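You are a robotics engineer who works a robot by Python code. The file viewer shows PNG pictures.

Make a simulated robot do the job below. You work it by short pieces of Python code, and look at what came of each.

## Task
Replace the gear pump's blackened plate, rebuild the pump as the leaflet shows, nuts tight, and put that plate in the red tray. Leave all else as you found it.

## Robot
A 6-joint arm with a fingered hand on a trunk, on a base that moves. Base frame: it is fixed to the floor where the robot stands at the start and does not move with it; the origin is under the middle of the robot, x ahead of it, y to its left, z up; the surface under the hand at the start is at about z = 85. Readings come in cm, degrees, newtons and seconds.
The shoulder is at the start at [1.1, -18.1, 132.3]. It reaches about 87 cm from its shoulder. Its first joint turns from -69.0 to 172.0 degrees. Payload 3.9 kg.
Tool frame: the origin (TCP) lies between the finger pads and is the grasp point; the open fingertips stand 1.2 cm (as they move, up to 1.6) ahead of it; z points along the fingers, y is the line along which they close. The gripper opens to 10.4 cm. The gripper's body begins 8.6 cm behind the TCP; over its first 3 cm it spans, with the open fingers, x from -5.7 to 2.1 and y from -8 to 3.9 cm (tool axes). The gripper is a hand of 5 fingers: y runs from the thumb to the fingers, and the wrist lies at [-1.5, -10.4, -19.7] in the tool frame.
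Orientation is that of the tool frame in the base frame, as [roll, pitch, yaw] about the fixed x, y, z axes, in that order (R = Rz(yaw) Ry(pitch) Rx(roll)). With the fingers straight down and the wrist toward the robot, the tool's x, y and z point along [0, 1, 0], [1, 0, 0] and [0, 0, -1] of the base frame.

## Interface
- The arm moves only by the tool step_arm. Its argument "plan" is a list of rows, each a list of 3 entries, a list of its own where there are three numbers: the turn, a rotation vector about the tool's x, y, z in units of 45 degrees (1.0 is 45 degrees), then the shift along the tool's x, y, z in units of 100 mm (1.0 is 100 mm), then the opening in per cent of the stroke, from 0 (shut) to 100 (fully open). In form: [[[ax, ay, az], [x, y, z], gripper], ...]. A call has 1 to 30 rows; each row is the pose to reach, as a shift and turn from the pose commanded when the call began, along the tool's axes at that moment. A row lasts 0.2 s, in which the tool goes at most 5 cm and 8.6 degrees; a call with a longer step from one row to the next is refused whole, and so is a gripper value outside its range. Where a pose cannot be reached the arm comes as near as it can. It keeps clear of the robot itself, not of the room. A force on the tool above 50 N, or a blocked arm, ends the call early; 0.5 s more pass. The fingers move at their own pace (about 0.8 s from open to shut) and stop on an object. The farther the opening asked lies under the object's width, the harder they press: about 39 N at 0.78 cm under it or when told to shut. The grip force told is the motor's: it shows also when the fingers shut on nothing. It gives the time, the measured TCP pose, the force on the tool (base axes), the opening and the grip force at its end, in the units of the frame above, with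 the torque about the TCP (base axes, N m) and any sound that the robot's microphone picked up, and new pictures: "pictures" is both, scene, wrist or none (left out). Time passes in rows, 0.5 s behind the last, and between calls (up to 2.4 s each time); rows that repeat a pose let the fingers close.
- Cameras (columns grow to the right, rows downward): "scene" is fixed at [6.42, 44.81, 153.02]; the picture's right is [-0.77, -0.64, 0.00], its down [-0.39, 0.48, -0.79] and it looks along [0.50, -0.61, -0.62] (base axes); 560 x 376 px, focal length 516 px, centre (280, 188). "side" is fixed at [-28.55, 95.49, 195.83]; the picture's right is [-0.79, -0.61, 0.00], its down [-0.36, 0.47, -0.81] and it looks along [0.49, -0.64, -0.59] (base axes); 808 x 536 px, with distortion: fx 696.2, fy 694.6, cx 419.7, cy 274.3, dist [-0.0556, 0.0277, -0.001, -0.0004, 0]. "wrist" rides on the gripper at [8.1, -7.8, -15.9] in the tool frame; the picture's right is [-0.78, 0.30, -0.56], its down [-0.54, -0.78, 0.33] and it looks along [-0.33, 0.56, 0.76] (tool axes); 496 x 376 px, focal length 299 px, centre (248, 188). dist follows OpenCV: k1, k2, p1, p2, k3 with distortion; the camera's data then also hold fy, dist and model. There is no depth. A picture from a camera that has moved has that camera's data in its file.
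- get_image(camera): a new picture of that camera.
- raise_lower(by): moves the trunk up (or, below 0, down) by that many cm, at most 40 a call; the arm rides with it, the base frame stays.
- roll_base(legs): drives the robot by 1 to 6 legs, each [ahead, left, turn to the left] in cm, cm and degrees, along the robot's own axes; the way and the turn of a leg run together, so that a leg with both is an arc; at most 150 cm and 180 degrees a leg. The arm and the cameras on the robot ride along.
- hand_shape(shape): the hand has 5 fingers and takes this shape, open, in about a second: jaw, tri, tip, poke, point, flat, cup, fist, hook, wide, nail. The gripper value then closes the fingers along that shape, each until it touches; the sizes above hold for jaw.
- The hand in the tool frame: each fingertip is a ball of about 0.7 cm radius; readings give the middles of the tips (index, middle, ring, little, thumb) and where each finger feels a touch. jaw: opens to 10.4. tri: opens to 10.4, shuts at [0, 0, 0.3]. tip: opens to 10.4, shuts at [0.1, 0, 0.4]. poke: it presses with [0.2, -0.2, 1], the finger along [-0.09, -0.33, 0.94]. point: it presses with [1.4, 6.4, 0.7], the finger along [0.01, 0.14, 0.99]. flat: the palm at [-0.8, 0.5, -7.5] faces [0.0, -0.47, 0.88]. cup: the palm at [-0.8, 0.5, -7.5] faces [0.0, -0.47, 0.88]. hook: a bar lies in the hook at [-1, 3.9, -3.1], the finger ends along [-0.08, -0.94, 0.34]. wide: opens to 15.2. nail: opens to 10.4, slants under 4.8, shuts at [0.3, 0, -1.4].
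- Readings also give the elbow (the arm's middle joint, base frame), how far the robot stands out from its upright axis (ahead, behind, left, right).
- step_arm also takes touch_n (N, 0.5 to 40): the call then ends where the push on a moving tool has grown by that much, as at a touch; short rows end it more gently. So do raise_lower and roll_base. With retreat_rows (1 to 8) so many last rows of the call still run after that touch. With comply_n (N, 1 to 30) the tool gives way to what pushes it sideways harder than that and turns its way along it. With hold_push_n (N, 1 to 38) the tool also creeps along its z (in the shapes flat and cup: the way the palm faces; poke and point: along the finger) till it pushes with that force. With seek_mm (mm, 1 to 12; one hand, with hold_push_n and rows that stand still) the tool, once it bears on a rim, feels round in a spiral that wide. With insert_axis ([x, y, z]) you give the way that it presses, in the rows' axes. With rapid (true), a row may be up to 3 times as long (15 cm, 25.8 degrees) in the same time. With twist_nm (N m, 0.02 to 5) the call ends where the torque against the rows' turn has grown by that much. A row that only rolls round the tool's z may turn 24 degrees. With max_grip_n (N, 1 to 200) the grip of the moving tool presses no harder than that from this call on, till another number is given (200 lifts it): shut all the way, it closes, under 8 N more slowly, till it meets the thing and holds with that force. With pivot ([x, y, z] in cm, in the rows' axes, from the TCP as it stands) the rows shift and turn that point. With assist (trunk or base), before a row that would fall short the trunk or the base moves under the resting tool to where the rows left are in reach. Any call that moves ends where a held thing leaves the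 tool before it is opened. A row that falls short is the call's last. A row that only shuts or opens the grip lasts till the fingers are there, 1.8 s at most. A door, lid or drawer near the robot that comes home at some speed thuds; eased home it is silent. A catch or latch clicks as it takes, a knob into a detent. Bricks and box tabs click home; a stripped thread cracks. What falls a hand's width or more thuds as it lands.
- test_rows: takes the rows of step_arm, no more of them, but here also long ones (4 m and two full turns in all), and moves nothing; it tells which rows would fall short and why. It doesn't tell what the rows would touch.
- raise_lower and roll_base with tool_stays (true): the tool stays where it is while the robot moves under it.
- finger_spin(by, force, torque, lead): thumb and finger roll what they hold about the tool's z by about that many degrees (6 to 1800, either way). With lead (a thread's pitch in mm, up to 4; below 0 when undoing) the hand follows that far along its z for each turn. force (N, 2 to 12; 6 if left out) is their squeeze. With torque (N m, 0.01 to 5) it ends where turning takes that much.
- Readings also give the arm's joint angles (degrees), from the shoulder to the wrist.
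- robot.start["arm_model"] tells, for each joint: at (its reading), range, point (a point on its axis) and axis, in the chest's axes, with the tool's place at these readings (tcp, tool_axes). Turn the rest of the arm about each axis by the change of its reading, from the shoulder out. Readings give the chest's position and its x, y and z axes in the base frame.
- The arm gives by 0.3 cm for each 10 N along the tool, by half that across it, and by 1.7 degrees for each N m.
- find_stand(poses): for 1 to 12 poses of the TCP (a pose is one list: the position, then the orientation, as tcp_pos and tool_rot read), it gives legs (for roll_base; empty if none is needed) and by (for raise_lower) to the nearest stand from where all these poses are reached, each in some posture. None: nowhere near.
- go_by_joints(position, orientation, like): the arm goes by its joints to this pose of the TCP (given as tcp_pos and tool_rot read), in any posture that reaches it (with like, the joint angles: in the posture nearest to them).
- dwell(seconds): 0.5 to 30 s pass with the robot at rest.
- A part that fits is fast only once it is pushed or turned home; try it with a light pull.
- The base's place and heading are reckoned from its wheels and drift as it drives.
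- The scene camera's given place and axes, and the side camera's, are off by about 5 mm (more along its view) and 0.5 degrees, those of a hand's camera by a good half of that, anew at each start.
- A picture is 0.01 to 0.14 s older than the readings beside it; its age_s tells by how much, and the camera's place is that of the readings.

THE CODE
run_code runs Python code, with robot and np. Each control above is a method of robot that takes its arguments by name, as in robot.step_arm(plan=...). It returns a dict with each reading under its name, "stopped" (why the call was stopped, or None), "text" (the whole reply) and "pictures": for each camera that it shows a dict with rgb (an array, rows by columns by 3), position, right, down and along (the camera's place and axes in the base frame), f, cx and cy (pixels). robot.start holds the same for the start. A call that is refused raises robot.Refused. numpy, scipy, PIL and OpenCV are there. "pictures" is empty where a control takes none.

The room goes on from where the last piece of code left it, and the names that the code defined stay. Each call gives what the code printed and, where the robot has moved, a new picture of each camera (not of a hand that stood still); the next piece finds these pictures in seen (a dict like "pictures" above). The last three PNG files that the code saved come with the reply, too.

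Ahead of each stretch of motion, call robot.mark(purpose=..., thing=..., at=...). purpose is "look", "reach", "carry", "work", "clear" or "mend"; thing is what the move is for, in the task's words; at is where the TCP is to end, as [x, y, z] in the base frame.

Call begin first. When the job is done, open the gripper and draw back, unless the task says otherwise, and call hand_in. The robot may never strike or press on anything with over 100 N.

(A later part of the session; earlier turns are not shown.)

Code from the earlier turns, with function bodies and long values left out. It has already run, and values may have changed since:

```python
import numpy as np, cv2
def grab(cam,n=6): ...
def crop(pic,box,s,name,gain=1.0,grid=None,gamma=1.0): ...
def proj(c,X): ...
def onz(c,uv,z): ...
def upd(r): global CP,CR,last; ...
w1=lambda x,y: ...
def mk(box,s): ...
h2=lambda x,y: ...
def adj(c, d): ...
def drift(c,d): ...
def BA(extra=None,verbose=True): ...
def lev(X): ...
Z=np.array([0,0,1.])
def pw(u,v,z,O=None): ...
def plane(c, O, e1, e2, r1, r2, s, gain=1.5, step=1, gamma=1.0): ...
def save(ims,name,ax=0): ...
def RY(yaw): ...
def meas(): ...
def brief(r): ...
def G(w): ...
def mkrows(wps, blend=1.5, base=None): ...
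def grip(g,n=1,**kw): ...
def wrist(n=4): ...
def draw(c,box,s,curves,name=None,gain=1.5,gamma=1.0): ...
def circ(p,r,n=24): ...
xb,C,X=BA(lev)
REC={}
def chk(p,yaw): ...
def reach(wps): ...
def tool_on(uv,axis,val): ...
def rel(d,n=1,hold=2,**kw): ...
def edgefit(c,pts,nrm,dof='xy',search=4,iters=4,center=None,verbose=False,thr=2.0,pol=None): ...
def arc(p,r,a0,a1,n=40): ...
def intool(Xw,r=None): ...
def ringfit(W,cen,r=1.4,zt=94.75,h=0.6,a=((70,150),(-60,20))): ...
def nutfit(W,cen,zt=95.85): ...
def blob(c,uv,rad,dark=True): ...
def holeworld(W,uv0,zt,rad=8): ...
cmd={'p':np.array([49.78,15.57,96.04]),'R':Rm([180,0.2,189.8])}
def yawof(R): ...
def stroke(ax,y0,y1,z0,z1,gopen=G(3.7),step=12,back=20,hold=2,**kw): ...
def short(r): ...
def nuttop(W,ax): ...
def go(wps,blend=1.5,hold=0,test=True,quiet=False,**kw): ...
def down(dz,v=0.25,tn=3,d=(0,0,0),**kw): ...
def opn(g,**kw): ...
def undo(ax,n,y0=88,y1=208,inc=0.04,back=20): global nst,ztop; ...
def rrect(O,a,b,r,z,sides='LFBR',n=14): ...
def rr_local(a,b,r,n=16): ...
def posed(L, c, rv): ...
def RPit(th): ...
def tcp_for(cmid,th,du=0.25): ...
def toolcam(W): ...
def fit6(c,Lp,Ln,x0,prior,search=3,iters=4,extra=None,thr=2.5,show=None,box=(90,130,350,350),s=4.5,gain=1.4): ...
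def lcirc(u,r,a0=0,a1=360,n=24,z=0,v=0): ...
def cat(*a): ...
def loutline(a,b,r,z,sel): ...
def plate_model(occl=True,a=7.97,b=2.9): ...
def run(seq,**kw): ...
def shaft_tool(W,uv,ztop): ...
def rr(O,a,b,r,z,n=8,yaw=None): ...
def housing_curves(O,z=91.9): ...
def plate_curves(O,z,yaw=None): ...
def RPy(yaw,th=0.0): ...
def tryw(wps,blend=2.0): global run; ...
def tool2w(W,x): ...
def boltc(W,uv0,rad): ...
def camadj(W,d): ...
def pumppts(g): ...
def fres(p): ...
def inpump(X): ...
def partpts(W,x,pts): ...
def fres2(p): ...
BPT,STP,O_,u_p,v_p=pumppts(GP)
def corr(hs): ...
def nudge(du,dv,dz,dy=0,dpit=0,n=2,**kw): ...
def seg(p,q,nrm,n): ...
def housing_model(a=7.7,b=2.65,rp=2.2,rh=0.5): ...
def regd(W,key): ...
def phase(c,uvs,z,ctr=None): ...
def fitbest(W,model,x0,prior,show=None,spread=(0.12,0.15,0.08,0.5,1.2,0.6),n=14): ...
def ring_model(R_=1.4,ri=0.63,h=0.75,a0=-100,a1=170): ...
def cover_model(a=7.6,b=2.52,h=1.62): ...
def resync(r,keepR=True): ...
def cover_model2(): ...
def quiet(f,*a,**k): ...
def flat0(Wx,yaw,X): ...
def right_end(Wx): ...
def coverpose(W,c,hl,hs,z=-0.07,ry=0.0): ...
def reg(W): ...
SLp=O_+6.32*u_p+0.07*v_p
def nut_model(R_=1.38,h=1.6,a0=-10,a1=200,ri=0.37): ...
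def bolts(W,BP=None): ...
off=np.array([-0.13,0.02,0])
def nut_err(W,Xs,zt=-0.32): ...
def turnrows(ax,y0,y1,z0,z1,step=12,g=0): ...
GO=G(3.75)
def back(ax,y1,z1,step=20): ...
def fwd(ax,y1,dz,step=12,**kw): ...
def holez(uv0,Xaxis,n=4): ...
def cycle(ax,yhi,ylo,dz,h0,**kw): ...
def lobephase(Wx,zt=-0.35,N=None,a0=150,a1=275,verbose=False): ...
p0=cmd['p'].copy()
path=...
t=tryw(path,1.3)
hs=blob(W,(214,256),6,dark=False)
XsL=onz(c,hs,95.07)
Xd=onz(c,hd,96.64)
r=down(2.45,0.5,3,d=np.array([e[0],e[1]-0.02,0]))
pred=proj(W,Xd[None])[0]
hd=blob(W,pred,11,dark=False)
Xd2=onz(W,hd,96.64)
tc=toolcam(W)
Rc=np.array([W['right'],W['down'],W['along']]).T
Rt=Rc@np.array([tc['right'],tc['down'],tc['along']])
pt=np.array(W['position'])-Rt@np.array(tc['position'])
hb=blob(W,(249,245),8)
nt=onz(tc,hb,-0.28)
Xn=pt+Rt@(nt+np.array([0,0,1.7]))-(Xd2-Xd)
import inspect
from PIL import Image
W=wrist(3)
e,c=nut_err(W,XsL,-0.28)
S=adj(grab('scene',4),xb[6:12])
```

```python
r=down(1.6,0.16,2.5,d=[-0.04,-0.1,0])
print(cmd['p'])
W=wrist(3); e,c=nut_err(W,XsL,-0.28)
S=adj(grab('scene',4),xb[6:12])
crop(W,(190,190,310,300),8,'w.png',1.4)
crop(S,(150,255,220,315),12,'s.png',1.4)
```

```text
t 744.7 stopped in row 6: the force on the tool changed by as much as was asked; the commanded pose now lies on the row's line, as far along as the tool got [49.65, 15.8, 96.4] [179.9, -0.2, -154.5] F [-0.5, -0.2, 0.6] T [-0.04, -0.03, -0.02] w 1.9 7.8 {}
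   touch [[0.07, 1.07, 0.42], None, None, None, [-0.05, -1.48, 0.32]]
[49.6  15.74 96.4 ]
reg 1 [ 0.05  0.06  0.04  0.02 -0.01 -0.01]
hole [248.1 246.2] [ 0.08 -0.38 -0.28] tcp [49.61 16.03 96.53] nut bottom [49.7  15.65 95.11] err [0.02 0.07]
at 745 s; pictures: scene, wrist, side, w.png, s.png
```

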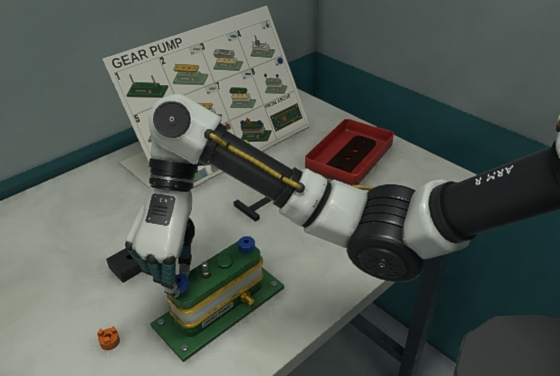

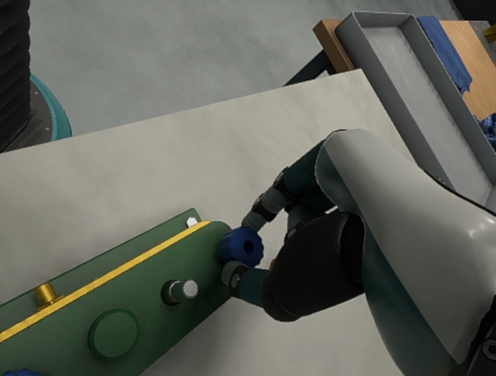

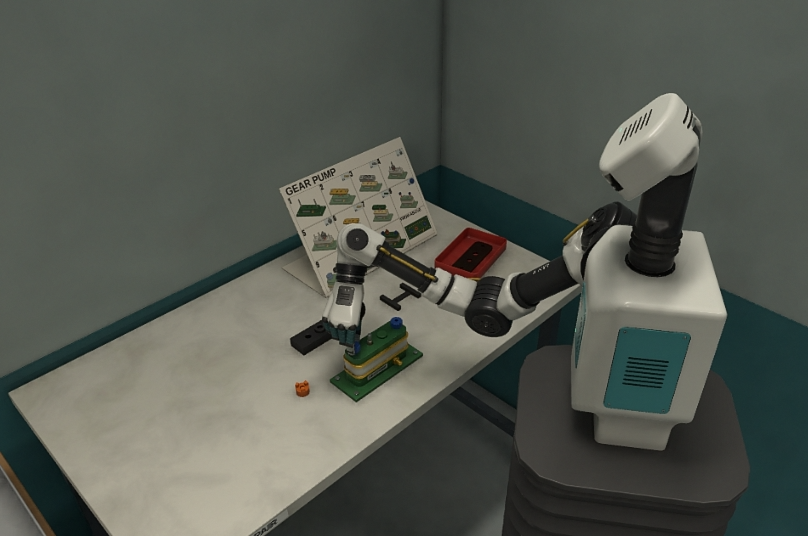

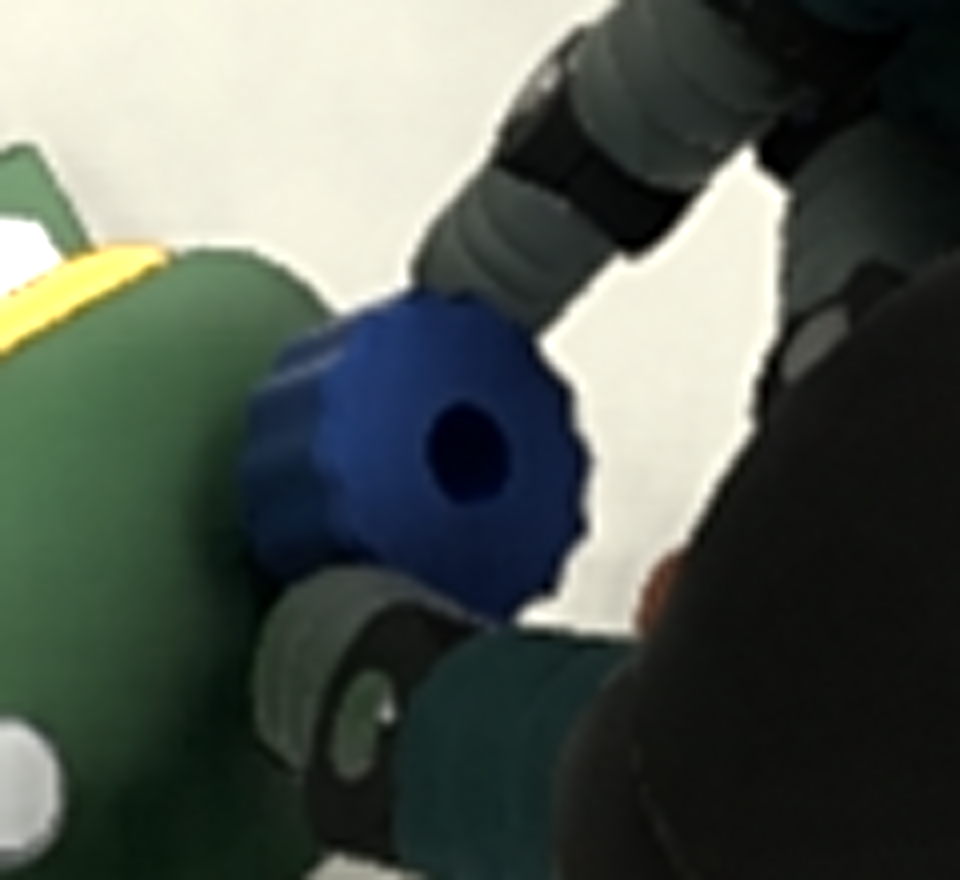

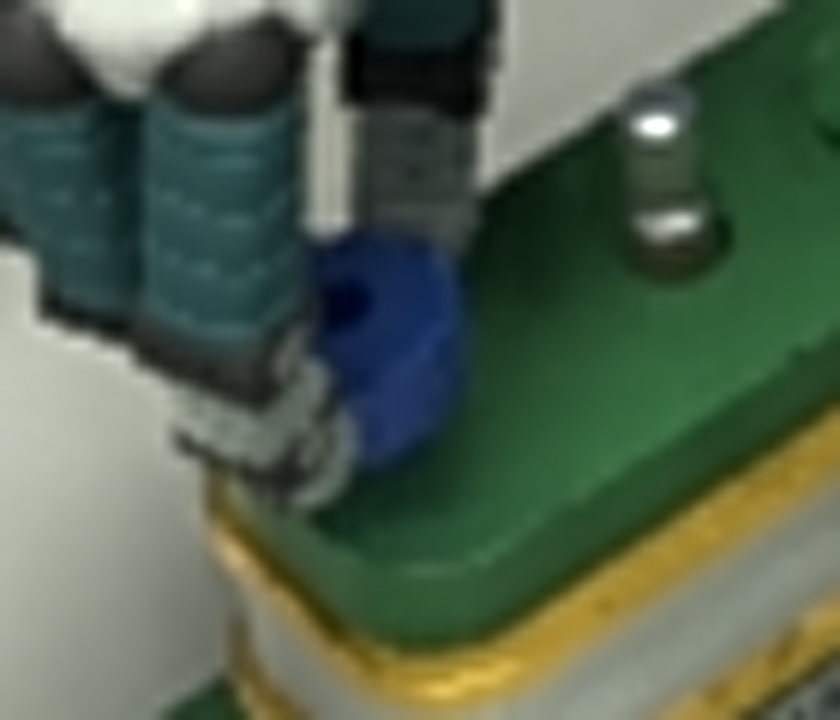

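```python
h,S=holez((178.3,279.5),None,8); print(h)
for z in [96.7,96.6,96.33,95.7]:
    print(z, proj(S,np.array([[XsL[0],XsL[1],z]])+off), proj(S,np.array([[XsL[0],XsL[1],z]])))
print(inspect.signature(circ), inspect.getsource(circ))
W=wrist(6); c=reg(W)
cur_=[circ(np.array([XsL[0],XsL[1],z]),r_) for z,r_ in [(96.7,1.1),(96.7,0.28),(95.1,1.1)]]
draw(c,np.array((205,210,285,280)),12,cur_,'w.png',1.8)
cur2=[x+off for x in cur_]
draw(S,np.array((160,265,200,305)),22,cur2,'s.png',1.8)
print([k for k in REC.keys()])
```

```text
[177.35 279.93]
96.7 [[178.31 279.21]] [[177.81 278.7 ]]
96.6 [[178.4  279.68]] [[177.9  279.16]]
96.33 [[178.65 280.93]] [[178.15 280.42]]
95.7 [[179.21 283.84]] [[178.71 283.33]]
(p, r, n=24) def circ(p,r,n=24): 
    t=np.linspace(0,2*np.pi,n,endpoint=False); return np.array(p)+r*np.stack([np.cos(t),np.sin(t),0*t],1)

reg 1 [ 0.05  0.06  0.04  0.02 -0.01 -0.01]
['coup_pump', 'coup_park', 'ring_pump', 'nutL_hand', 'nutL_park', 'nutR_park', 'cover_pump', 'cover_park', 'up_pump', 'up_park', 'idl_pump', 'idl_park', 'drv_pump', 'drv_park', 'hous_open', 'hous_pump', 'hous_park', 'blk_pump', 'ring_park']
at 745 s; pictures: w.png, s.png
```

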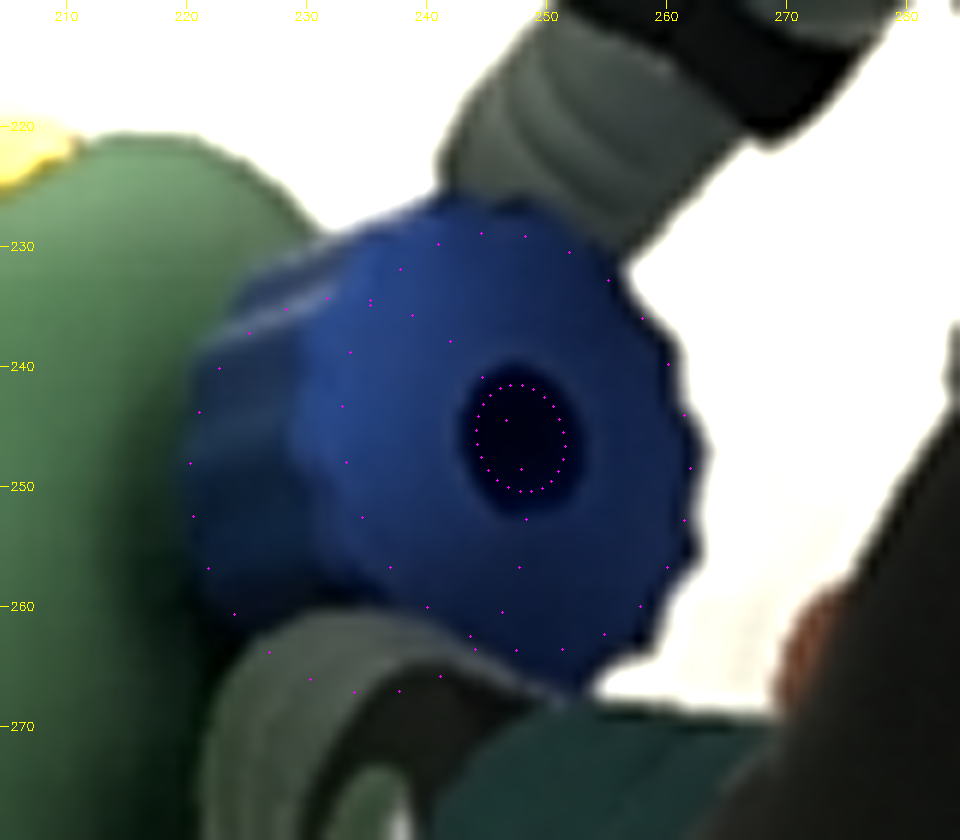

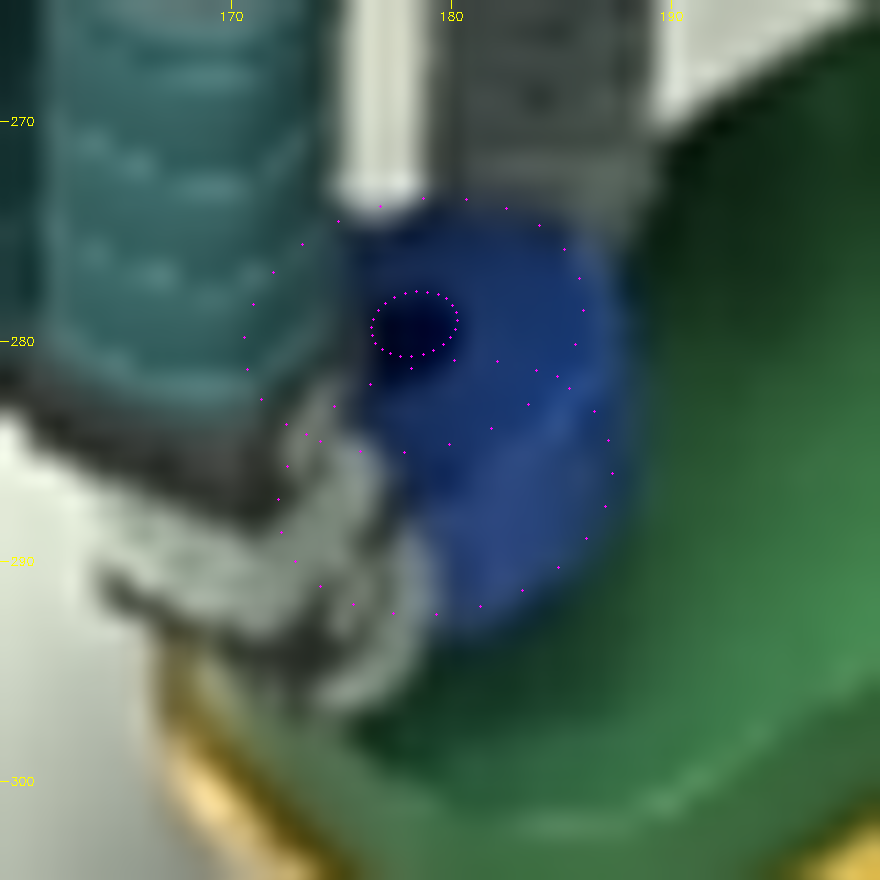

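```python
r=down(0.56,0.08,3.0)
print(cmd['p'])
W=wrist(3); e,c=nut_err(W,XsL,-0.28)
S=adj(grab('scene',6),xb[6:12])
cur_=[circ(np.array([XsL[0],XsL[1],z]),r_) for z,r_ in [(96.33,1.1),(96.33,0.28),(94.75,1.1)]]
draw(c,np.array((205,210,285,280)),12,cur_,'w.png',1.8)
draw(S,np.array((160,265,200,305)),22,[x+off for x in cur_],'s.png',1.8)
```

```text
t 746.7 stopped in row 8: the force on the tool changed by as much as was asked; the commanded pose now lies on the row's line, as far along as the tool got [49.65, 15.86, 96.2] [179.9, -0.2, -154.5] F [0.7, -1.1, 0.4] T [-0.02, 0.0, 0.01] w 1.9 8.0 {}
   touch [[0.15, 1.04, 0.41], None, None, None, [-0.09, -1.57, 0.28]]
[49.6  15.74 96.2 ]
reg 1 [ 0.08  0.13  0.08  0.04 -0.02 -0.02]
hole [247.8 246.4] [ 0.09 -0.4  -0.28] tcp [49.56 15.98 96.34] nut bottom [49.64 15.59 94.92] err [0.07 0.14]
at 747 s; pictures: scene, wrist, side, w.png, s.png
```

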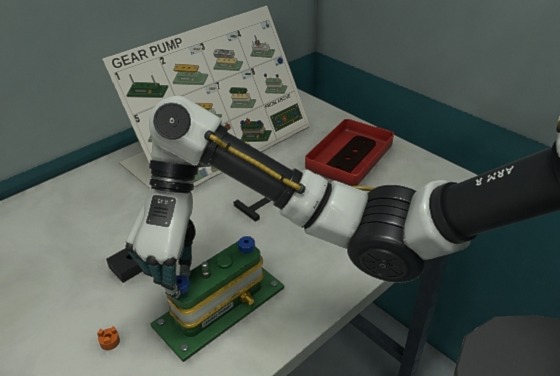

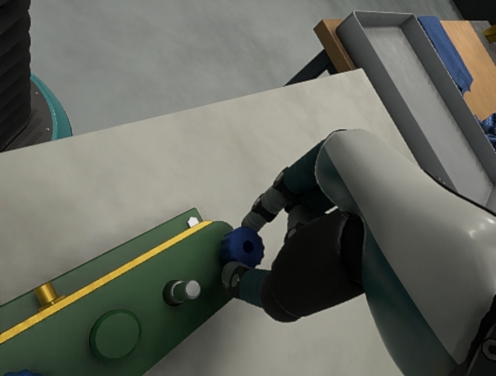

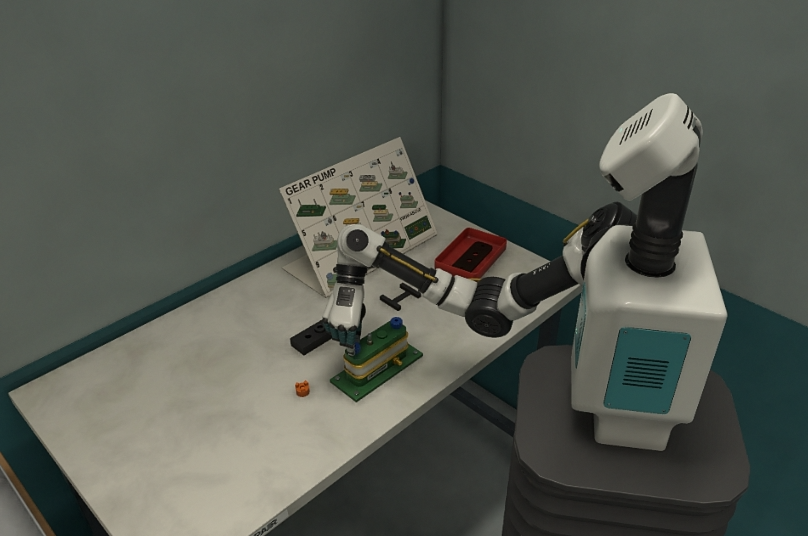

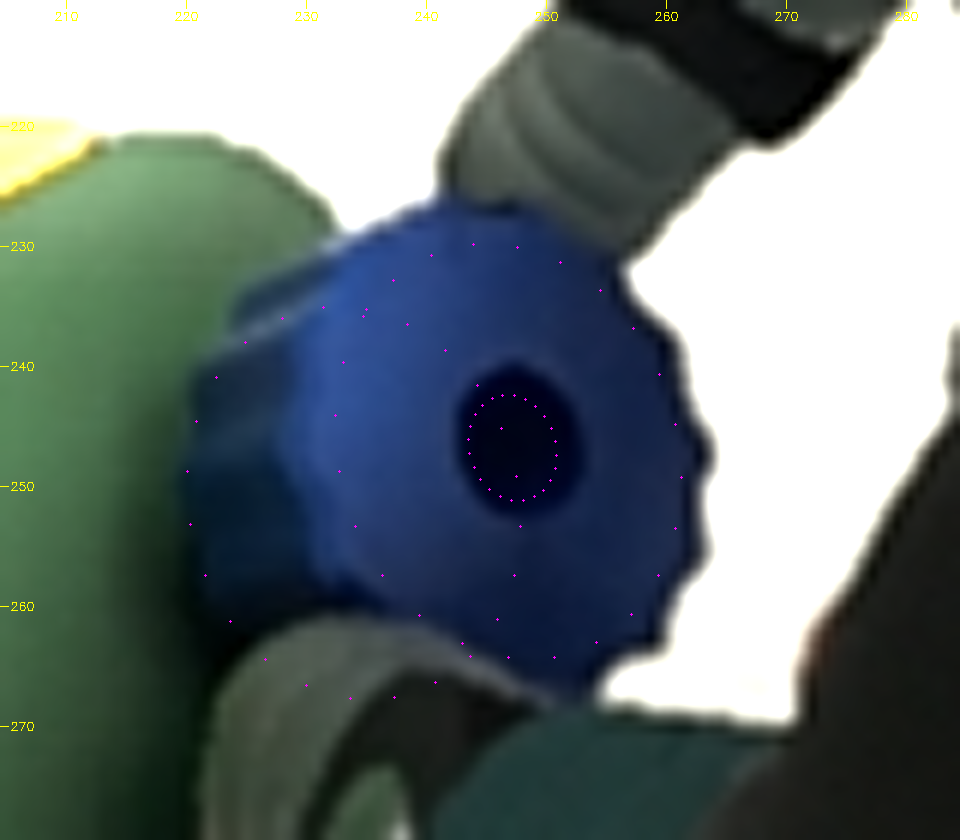

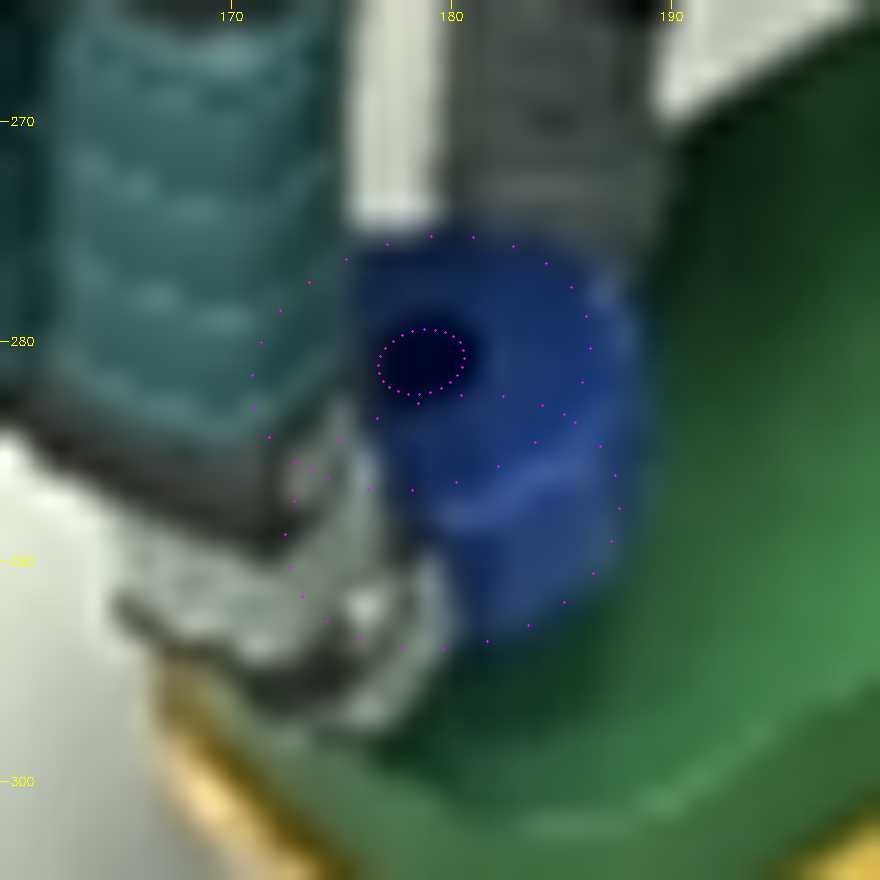

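```python
n_=np.array([0.06,-0.3,0]); C_=cmd['p']+cmd['R']@n_; print(C_, yawof(cmd['R']))
robot.mark(purpose='work',thing='blue nut',at=[float(C_[0]),float(C_[1]),95.4])
y0=206; N=10; seq=[]
for i in range(1,N+1):
    y=y0+(88-y0)*i/N; R=RY(y); p=C_-R@n_; p[2]=96.2-0.1-0.1*i/N
    seq.append((p,R,0))
r=run(seq,twist_nm=0.13); short(r); print(r['touch'])
W=wrist(3); e,c=nut_err(W,XsL,-0.28)
hL,S=holez((178.8,280.7),None,6); print(hL)
draw(c,np.array((205,210,285,280)),12,cur_,'w.png',1.8)
draw(S,np.array((160,265,200,305)),22,[x+off for x in cur_],'s.png',1.8)
```

```text
[49.68 15.45 96.2 ] 206.0
t 749.2 None [49.86, 15.53, 96.16] [179.8, -0.3, 87.4] F [-0.5, 3.6, 2.1] T [-0.03, 0.0, 0.0] w 1.91 8.3 {}
[[0.03, 1.19, 0.4], None, None, None, [0.0, -1.54, 0.34]]
reg 2 [-0.01 -0.01 -0.02 -0.    0.01  0.  ]
hole [247.2 245.8] [ 0.14 -0.38 -0.28] tcp [49.92 15.64 96.22] nut bottom [49.55 15.8  94.8 ] err [ 0.17 -0.08]
[178.75 280.65]
at 749 s; pictures: scene, wrist, side, w.png, s.png
```

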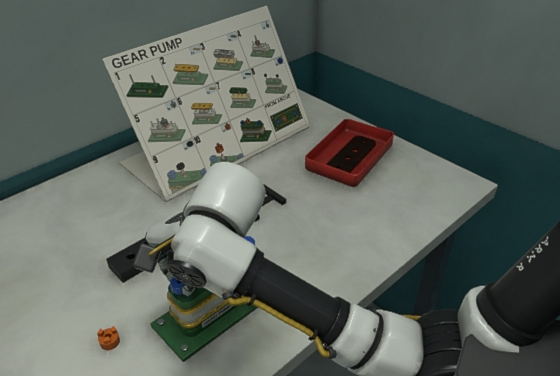

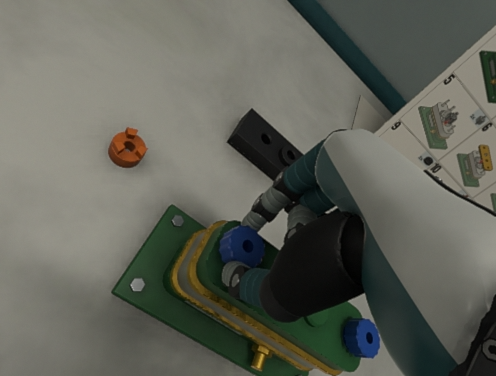

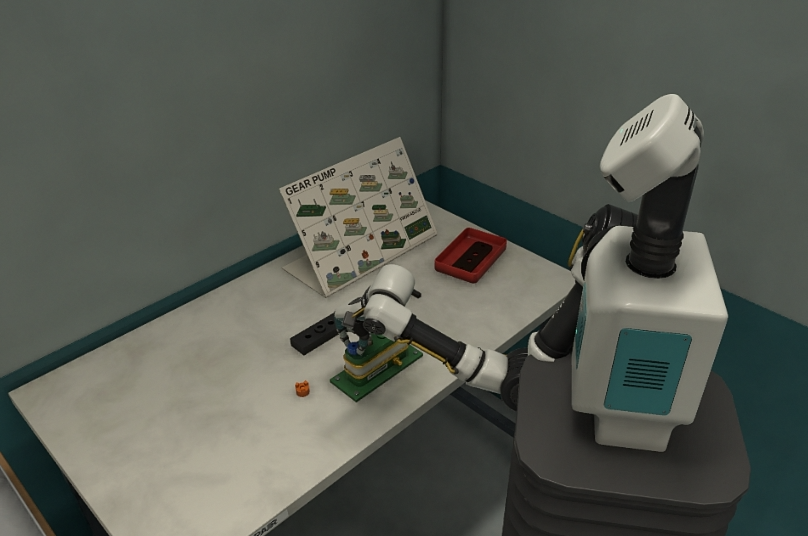

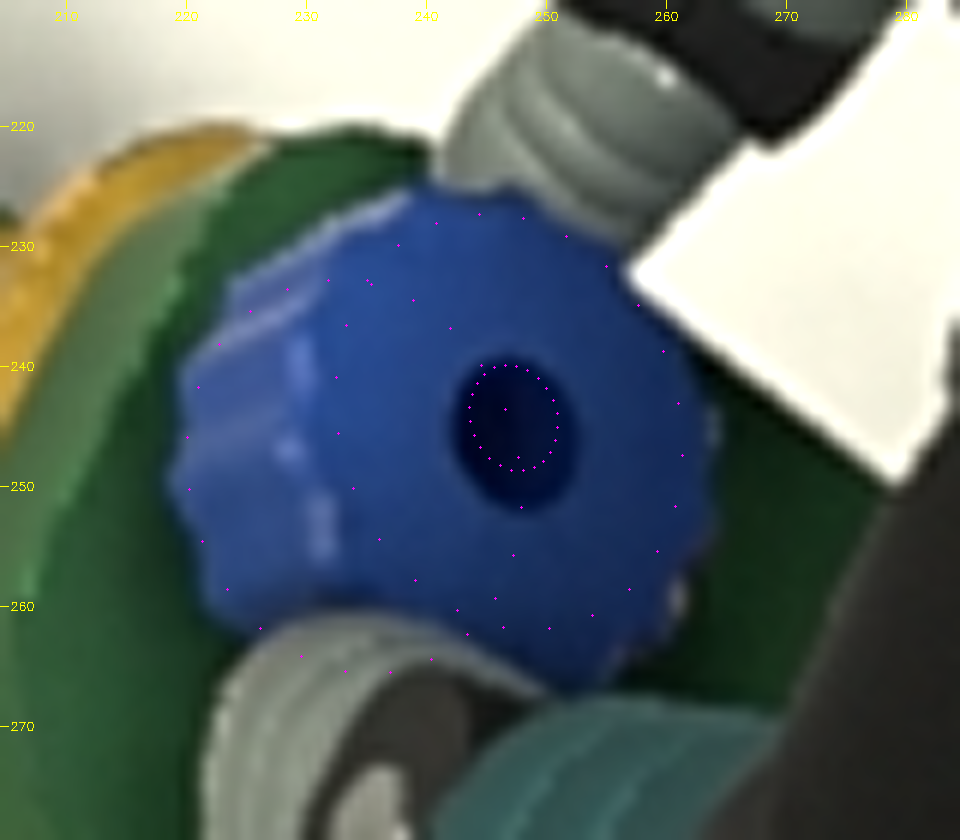

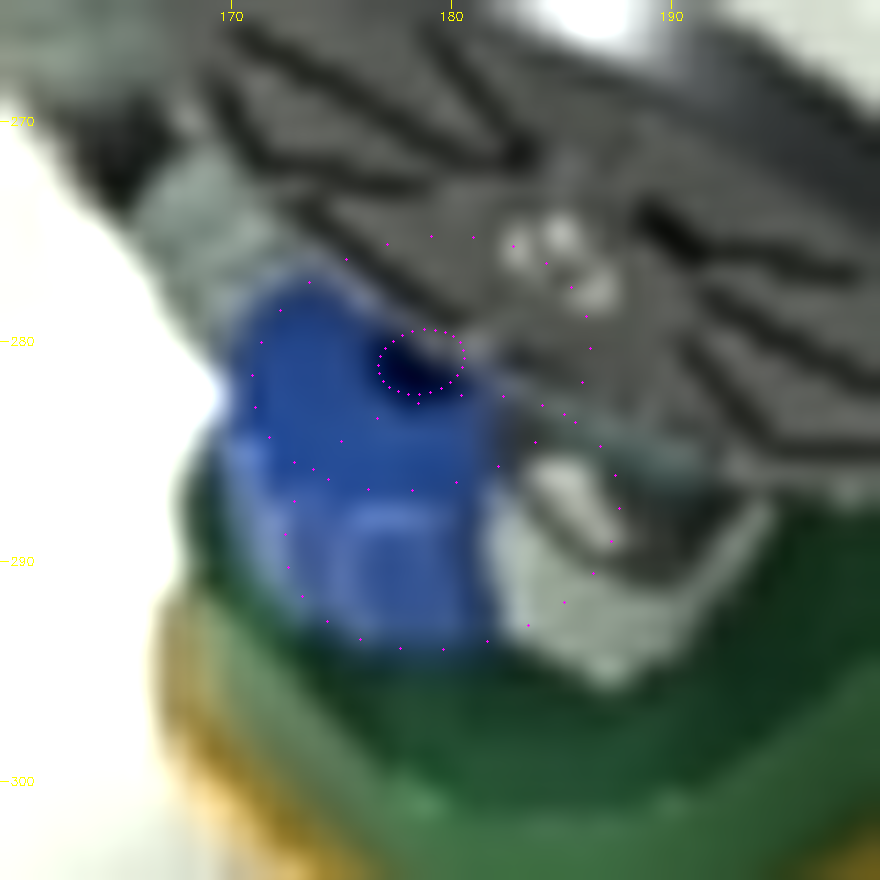

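```python
AXL=np.array([49.68,15.6]); hL=np.array([178.9,280.8]); turnedL=118
for k in range(2):
    h,S,r=cycle(AXL,206,88,0.033,hL,twist_nm=0.13)
    if r['stopped']: break
    turnedL+=118
print(turnedL, cmd['p'])
W=wrist(3); e,c=nut_err(W,XsL,-0.28)
draw(c,np.array((205,210,285,280)),12,cur_,'w.png',1.8)
draw(S,np.array((160,265,200,305)),22,[x+off for x in cur_],'s.png',1.8)
```

```text
Traceback (most recent call last):
  File "code180", line 22, in cycle
    r=back(ax,yhi,cmd['p'][2])
  File "code180", line 6, in back
    return run(seq)
  File "code94", line 4, in run
    r=_run_old(seq,**kw)
  File "code56", line 5, in run
    r=robot.step_arm(plan=rows,**kw); upd(r); cur['g']=seq[-1][2]
Refused: row 2 steps farther than a row can; nothing moved
at 749 s; pictures: scene, wrist, side
```

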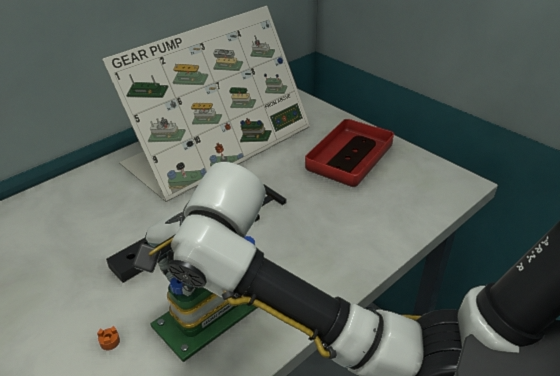

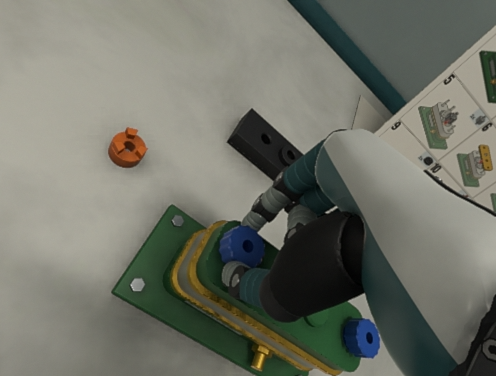

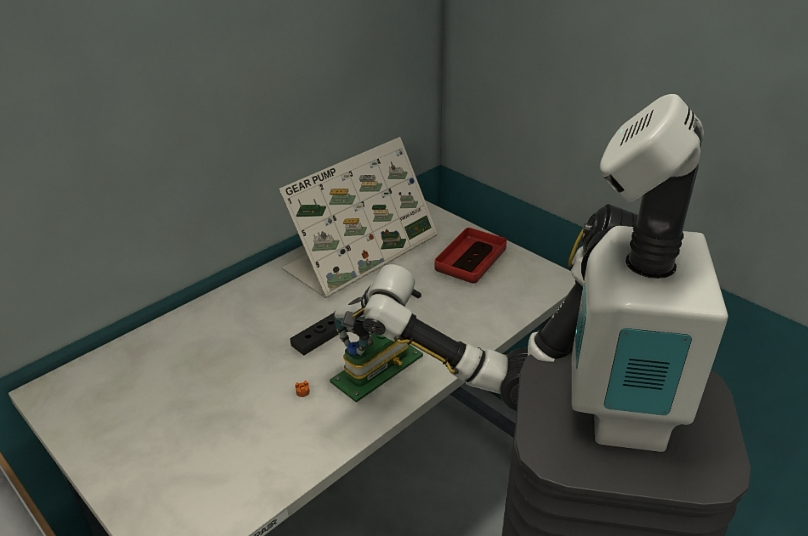

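```python
def back(ax,y1,z1,step=20):
    y0=yawof(cmd['R']); z0=cmd['p'][2]
    if y0<y1-200: y0+=360
    seq=[(cmd['p'].copy(),cmd['R'].copy(),GO)]
    if np.linalg.norm(cmd['p'][:2]-np.array(ax[:2]))>0.03:
        y0+=8; seq.append((np.array([ax[0],ax[1],z0]),RY(y0),GO))
    seq+=turnrows(ax,y0,y1,z0,z1,step,GO)
    return run(seq)
print(cmd['p'],yawof(cmd['R']))
for k in range(2):
    h,S,r=cycle(AXL,206,88,0.033,hL,twist_nm=0.13)
    if r['stopped']: break
    turnedL+=118
print(turnedL, cmd['p'])
W=wrist(3); e,c=nut_err(W,XsL,-0.28)
draw(c,np.array((205,210,285,280)),12,cur_,'w.png',1.8)
draw(S,np.array((160,265,200,305)),22,[x+off for x in cur_],'s.png',1.8)
```

```text
[49.98 15.38 96.  ] 88.0
scene hole [178.72 280.76] wrist hole [248.5 244.9] | end None [49.87, 15.59, 95.93] 87.4 F [3.2, -1.0, 0.6] T [0.01, -0.05, 0.04] w 2.15 t 755.3 []
scene hole [178.65 280.99] wrist hole [248.8 244.8] | end None [49.72, 15.66, 95.94] 87.7 F [4.1, -2.1, -1.0] T [-0.02, -0.01, -0.01] w 2.27 t 761.5 []
354 [49.68 15.6  95.93]
reg 2 [-0.07 -0.05 -0.01 -0.01  0.02  0.02]
hole [250.3 242.7] [ 0.01 -0.09 -0.28] tcp [49.68 15.77 96.06] nut bottom [49.6  15.78 94.64] err [ 0.12 -0.06]
at 761 s; pictures: scene, wrist, side, w.png, s.png
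```

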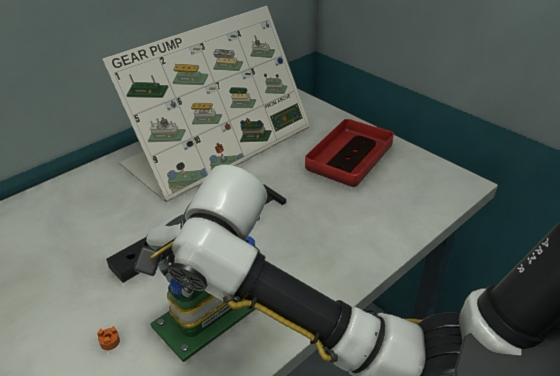

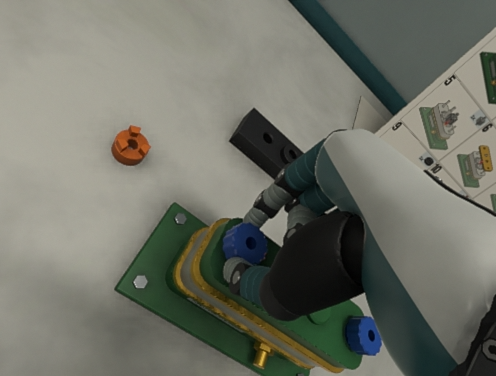

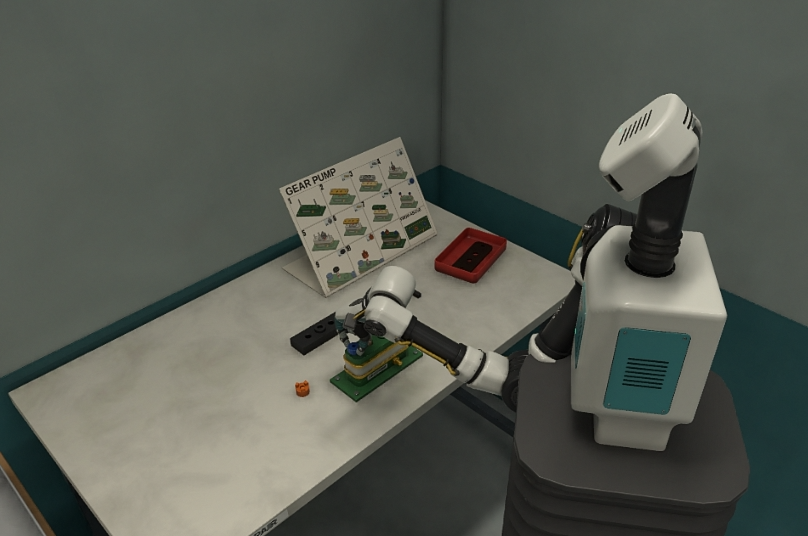

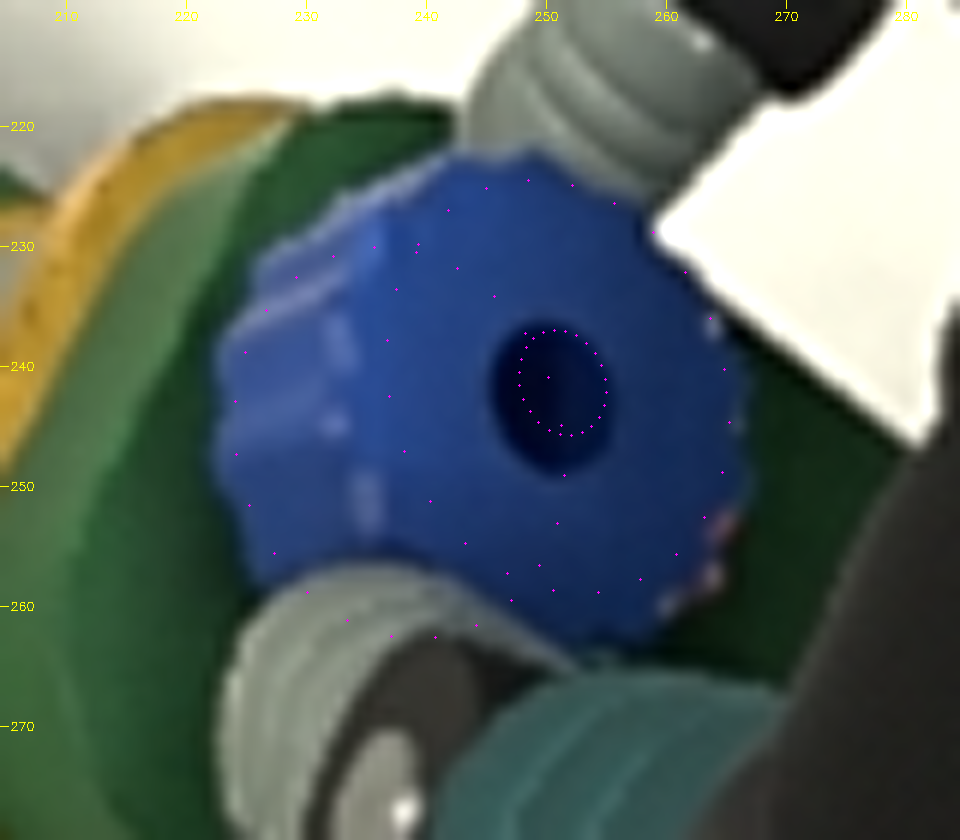

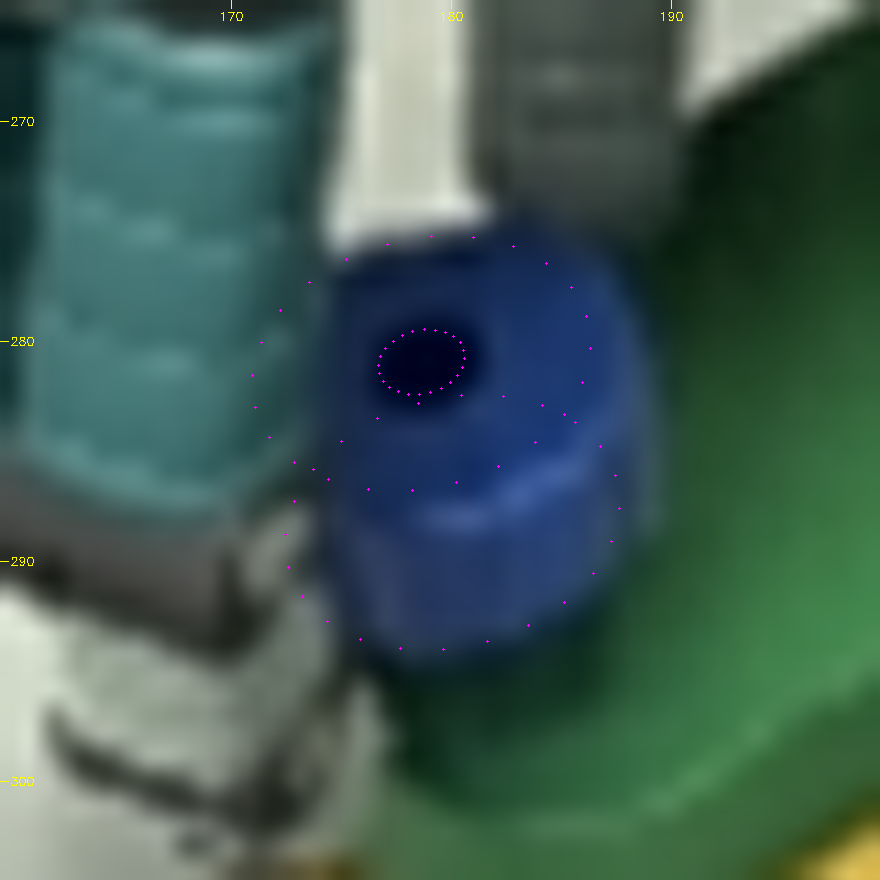

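```python
AXL=np.array([49.76,15.53])
for k in range(8):
    h,S,r=cycle(AXL,206,88,0.036,h,twist_nm=0.13)
    if r['stopped']: break
    turnedL+=118
print(turnedL, cmd['p'])
W=wrist(3); e,c=nut_err(W,XsL,-0.28)
draw(c,np.array((205,210,285,280)),12,cur_,'w.png',1.8)
draw(S,np.array((160,265,200,305)),22,[x+off for x in cur_],'s.png',1.8)
```

```text
scene hole [178.64 281.31] wrist hole [248.6 242.2] | end None [49.74, 15.59, 95.98] 87.4 F [-0.2, -2.1, 0.0] T [-0.02, -0.02, 0.0] w 2.16 t 767.7 []
scene hole [178.68 281.45] wrist hole [248.2 242.7] | end None [49.69, 15.7, 95.83] 87.6 F [0.4, -1.7, -0.5] T [0.0, -0.01, 0.01] w 2.46 t 773.3 []
scene hole [178.69 281.42] wrist hole [247.3 242.2] | end None [49.76, 15.49, 95.74] 87.3 F [0.6, -1.5, 0.0] T [-0.02, -0.01, 0.01] w 2.16 t 779.4 []
scene hole [178.81 281.67] wrist hole [248.3 242.9] | end None [49.85, 15.59, 95.67] 87.4 F [3.3, -3.0, -0.6] T [0.03, 0.0, 0.01] w 2.05 t 786.2 []
scene hole [179.05 281.81] wrist hole [247.8 244.2] | end None [49.9, 15.5, 95.58] 87.3 F [1.9, -3.2, -0.2] T [0.02, -0.02, 0.05] w 2.32 t 792.4 []
scene hole [178.98 282.04] wrist hole [246.7 241.7] | end None [49.69, 15.46, 95.58] 87.6 F [1.8, -1.9, 0.1] T [-0.01, -0.04, 0.04] w 2.0 t 798.4 []
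scene hole [178.9  282.16] wrist hole [248.5 242. ] | end None [49.72, 15.55, 95.6] 87.5 F [1.4, -2.1, -0.2] T [-0.04, -0.06, 0.05] w 2.24 t 804.6 []
scene hole [179.18 282.26] wrist hole [248.5 242.4] | end None [49.71, 15.7, 95.64] 87.7 F [2.0, 0.7, 0.5] T [-0.02, 0.0, 0.02] w 1.95 t 810.8 []
1298 [49.76 15.53 95.65]
reg 2 [ 0.05  0.05 -0.01  0.01 -0.01  0.03]
hole [250.1 243.5] [ 0.   -0.15 -0.28] tcp [49.77 15.74 95.66] nut bottom [49.63 15.76 94.24] err [ 0.08 -0.03]
at 811 s; pictures: scene, wrist, side, w.png, s.png
```

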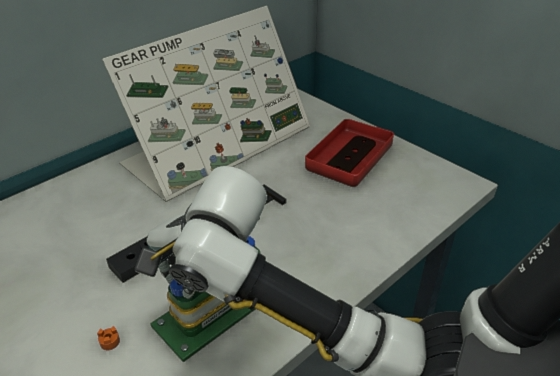

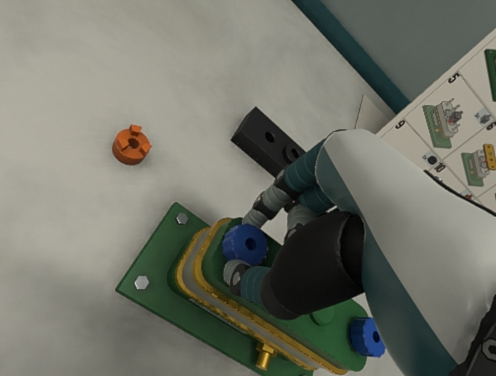

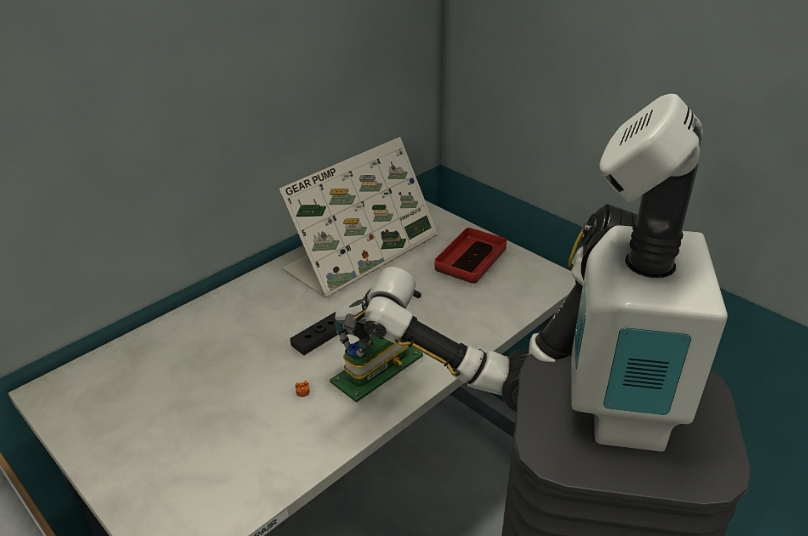

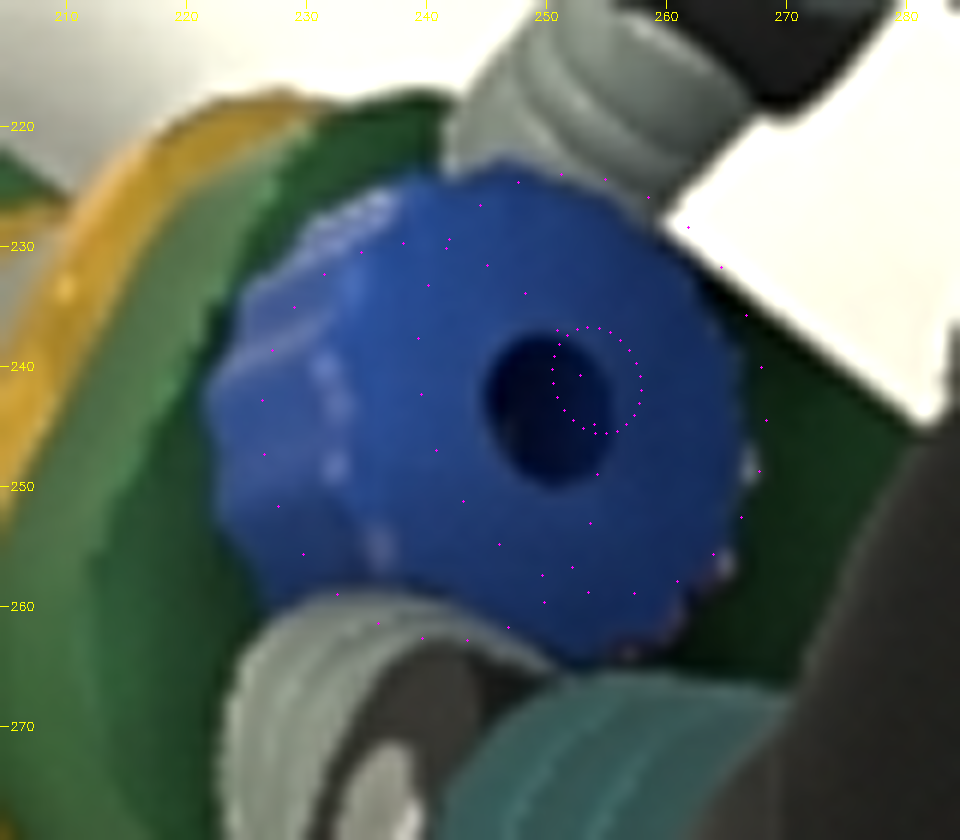

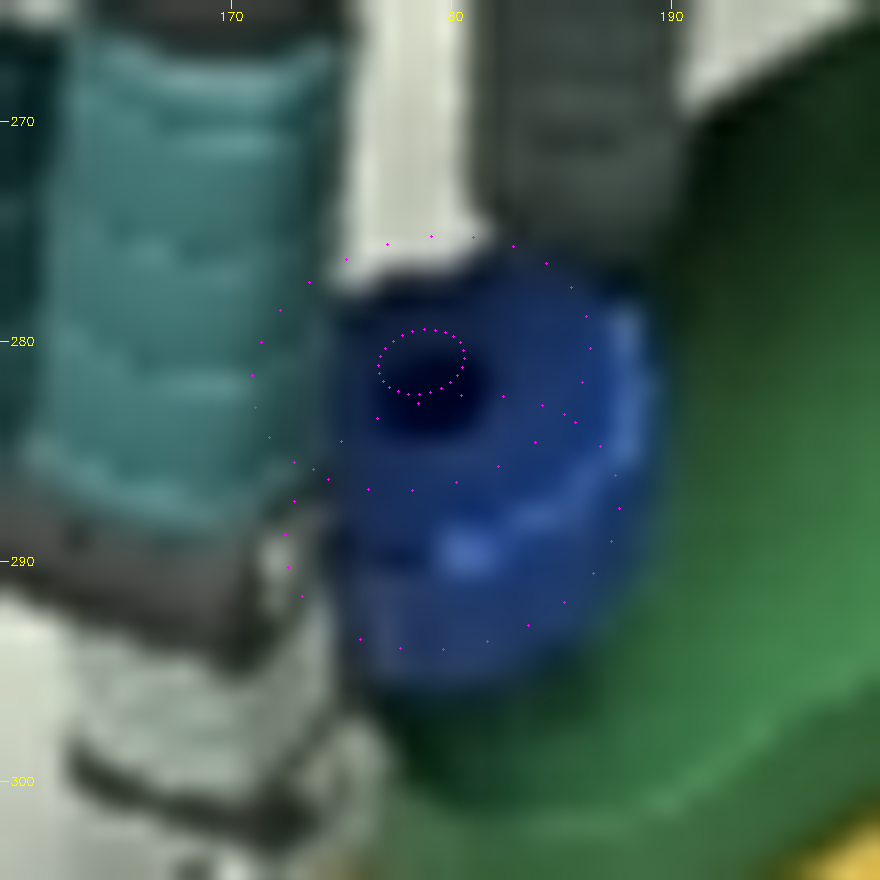

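```python
for k in range(4):
    h,S,r=cycle(AXL,206,88,0.033,h,twist_nm=0.13)
    if r['stopped']: print(r['stopped']); break
    turnedL+=118
    if r['torque'][2]>0.11: break
print(turnedL, cmd['p'], yawof(cmd['R']), r['tool_rot'])
W=wrist(3); e,c=nut_err(W,XsL,-0.28)
draw(c,np.array((205,210,285,280)),12,cur_,'w.png',1.8)
draw(S,np.array((160,265,200,305)),22,[x+off for x in cur_],'s.png',1.8)
```

```text
scene hole [179.07 282.36] wrist hole [247.8 243.4] | end None [49.82, 15.44, 95.5] 87.5 F [0.1, -1.8, 0.2] T [-0.01, 0.0, 0.05] w 2.4 t 816.8 []
scene hole [179.13 282.6 ] wrist hole [248.1 242.1] | end None [49.84, 15.54, 95.65] 87.6 F [1.1, -2.9, 0.3] T [0.0, 0.03, 0.03] w 2.06 t 822.8 []
scene hole [179.07 282.86] wrist hole [249.1 243.6] | end stopped in row 11: the torque grew by th [49.76, 15.64, 95.5] 97.9 F [1.1, 0.4, 0.1] T [0.01, -0.01, 0.13] w 2.23 t 829.6 []
stopped in row 11: the torque grew by the amount asked; the commanded pose is now the measured one
1534 [49.76 15.64 95.5 ] 97.9 [-180.0, -0.1, 97.9]
reg 2 [-0.03 -0.03 -0.03 -0.01  0.02  0.01]
hole [250.6 243.3] [-0.03 -0.12 -0.28] tcp [49.78 15.76 95.58] nut bottom [49.67 15.71 94.16] err [0.05 0.01]
at 830 s; pictures: scene, wrist, side, w.png, s.png
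```

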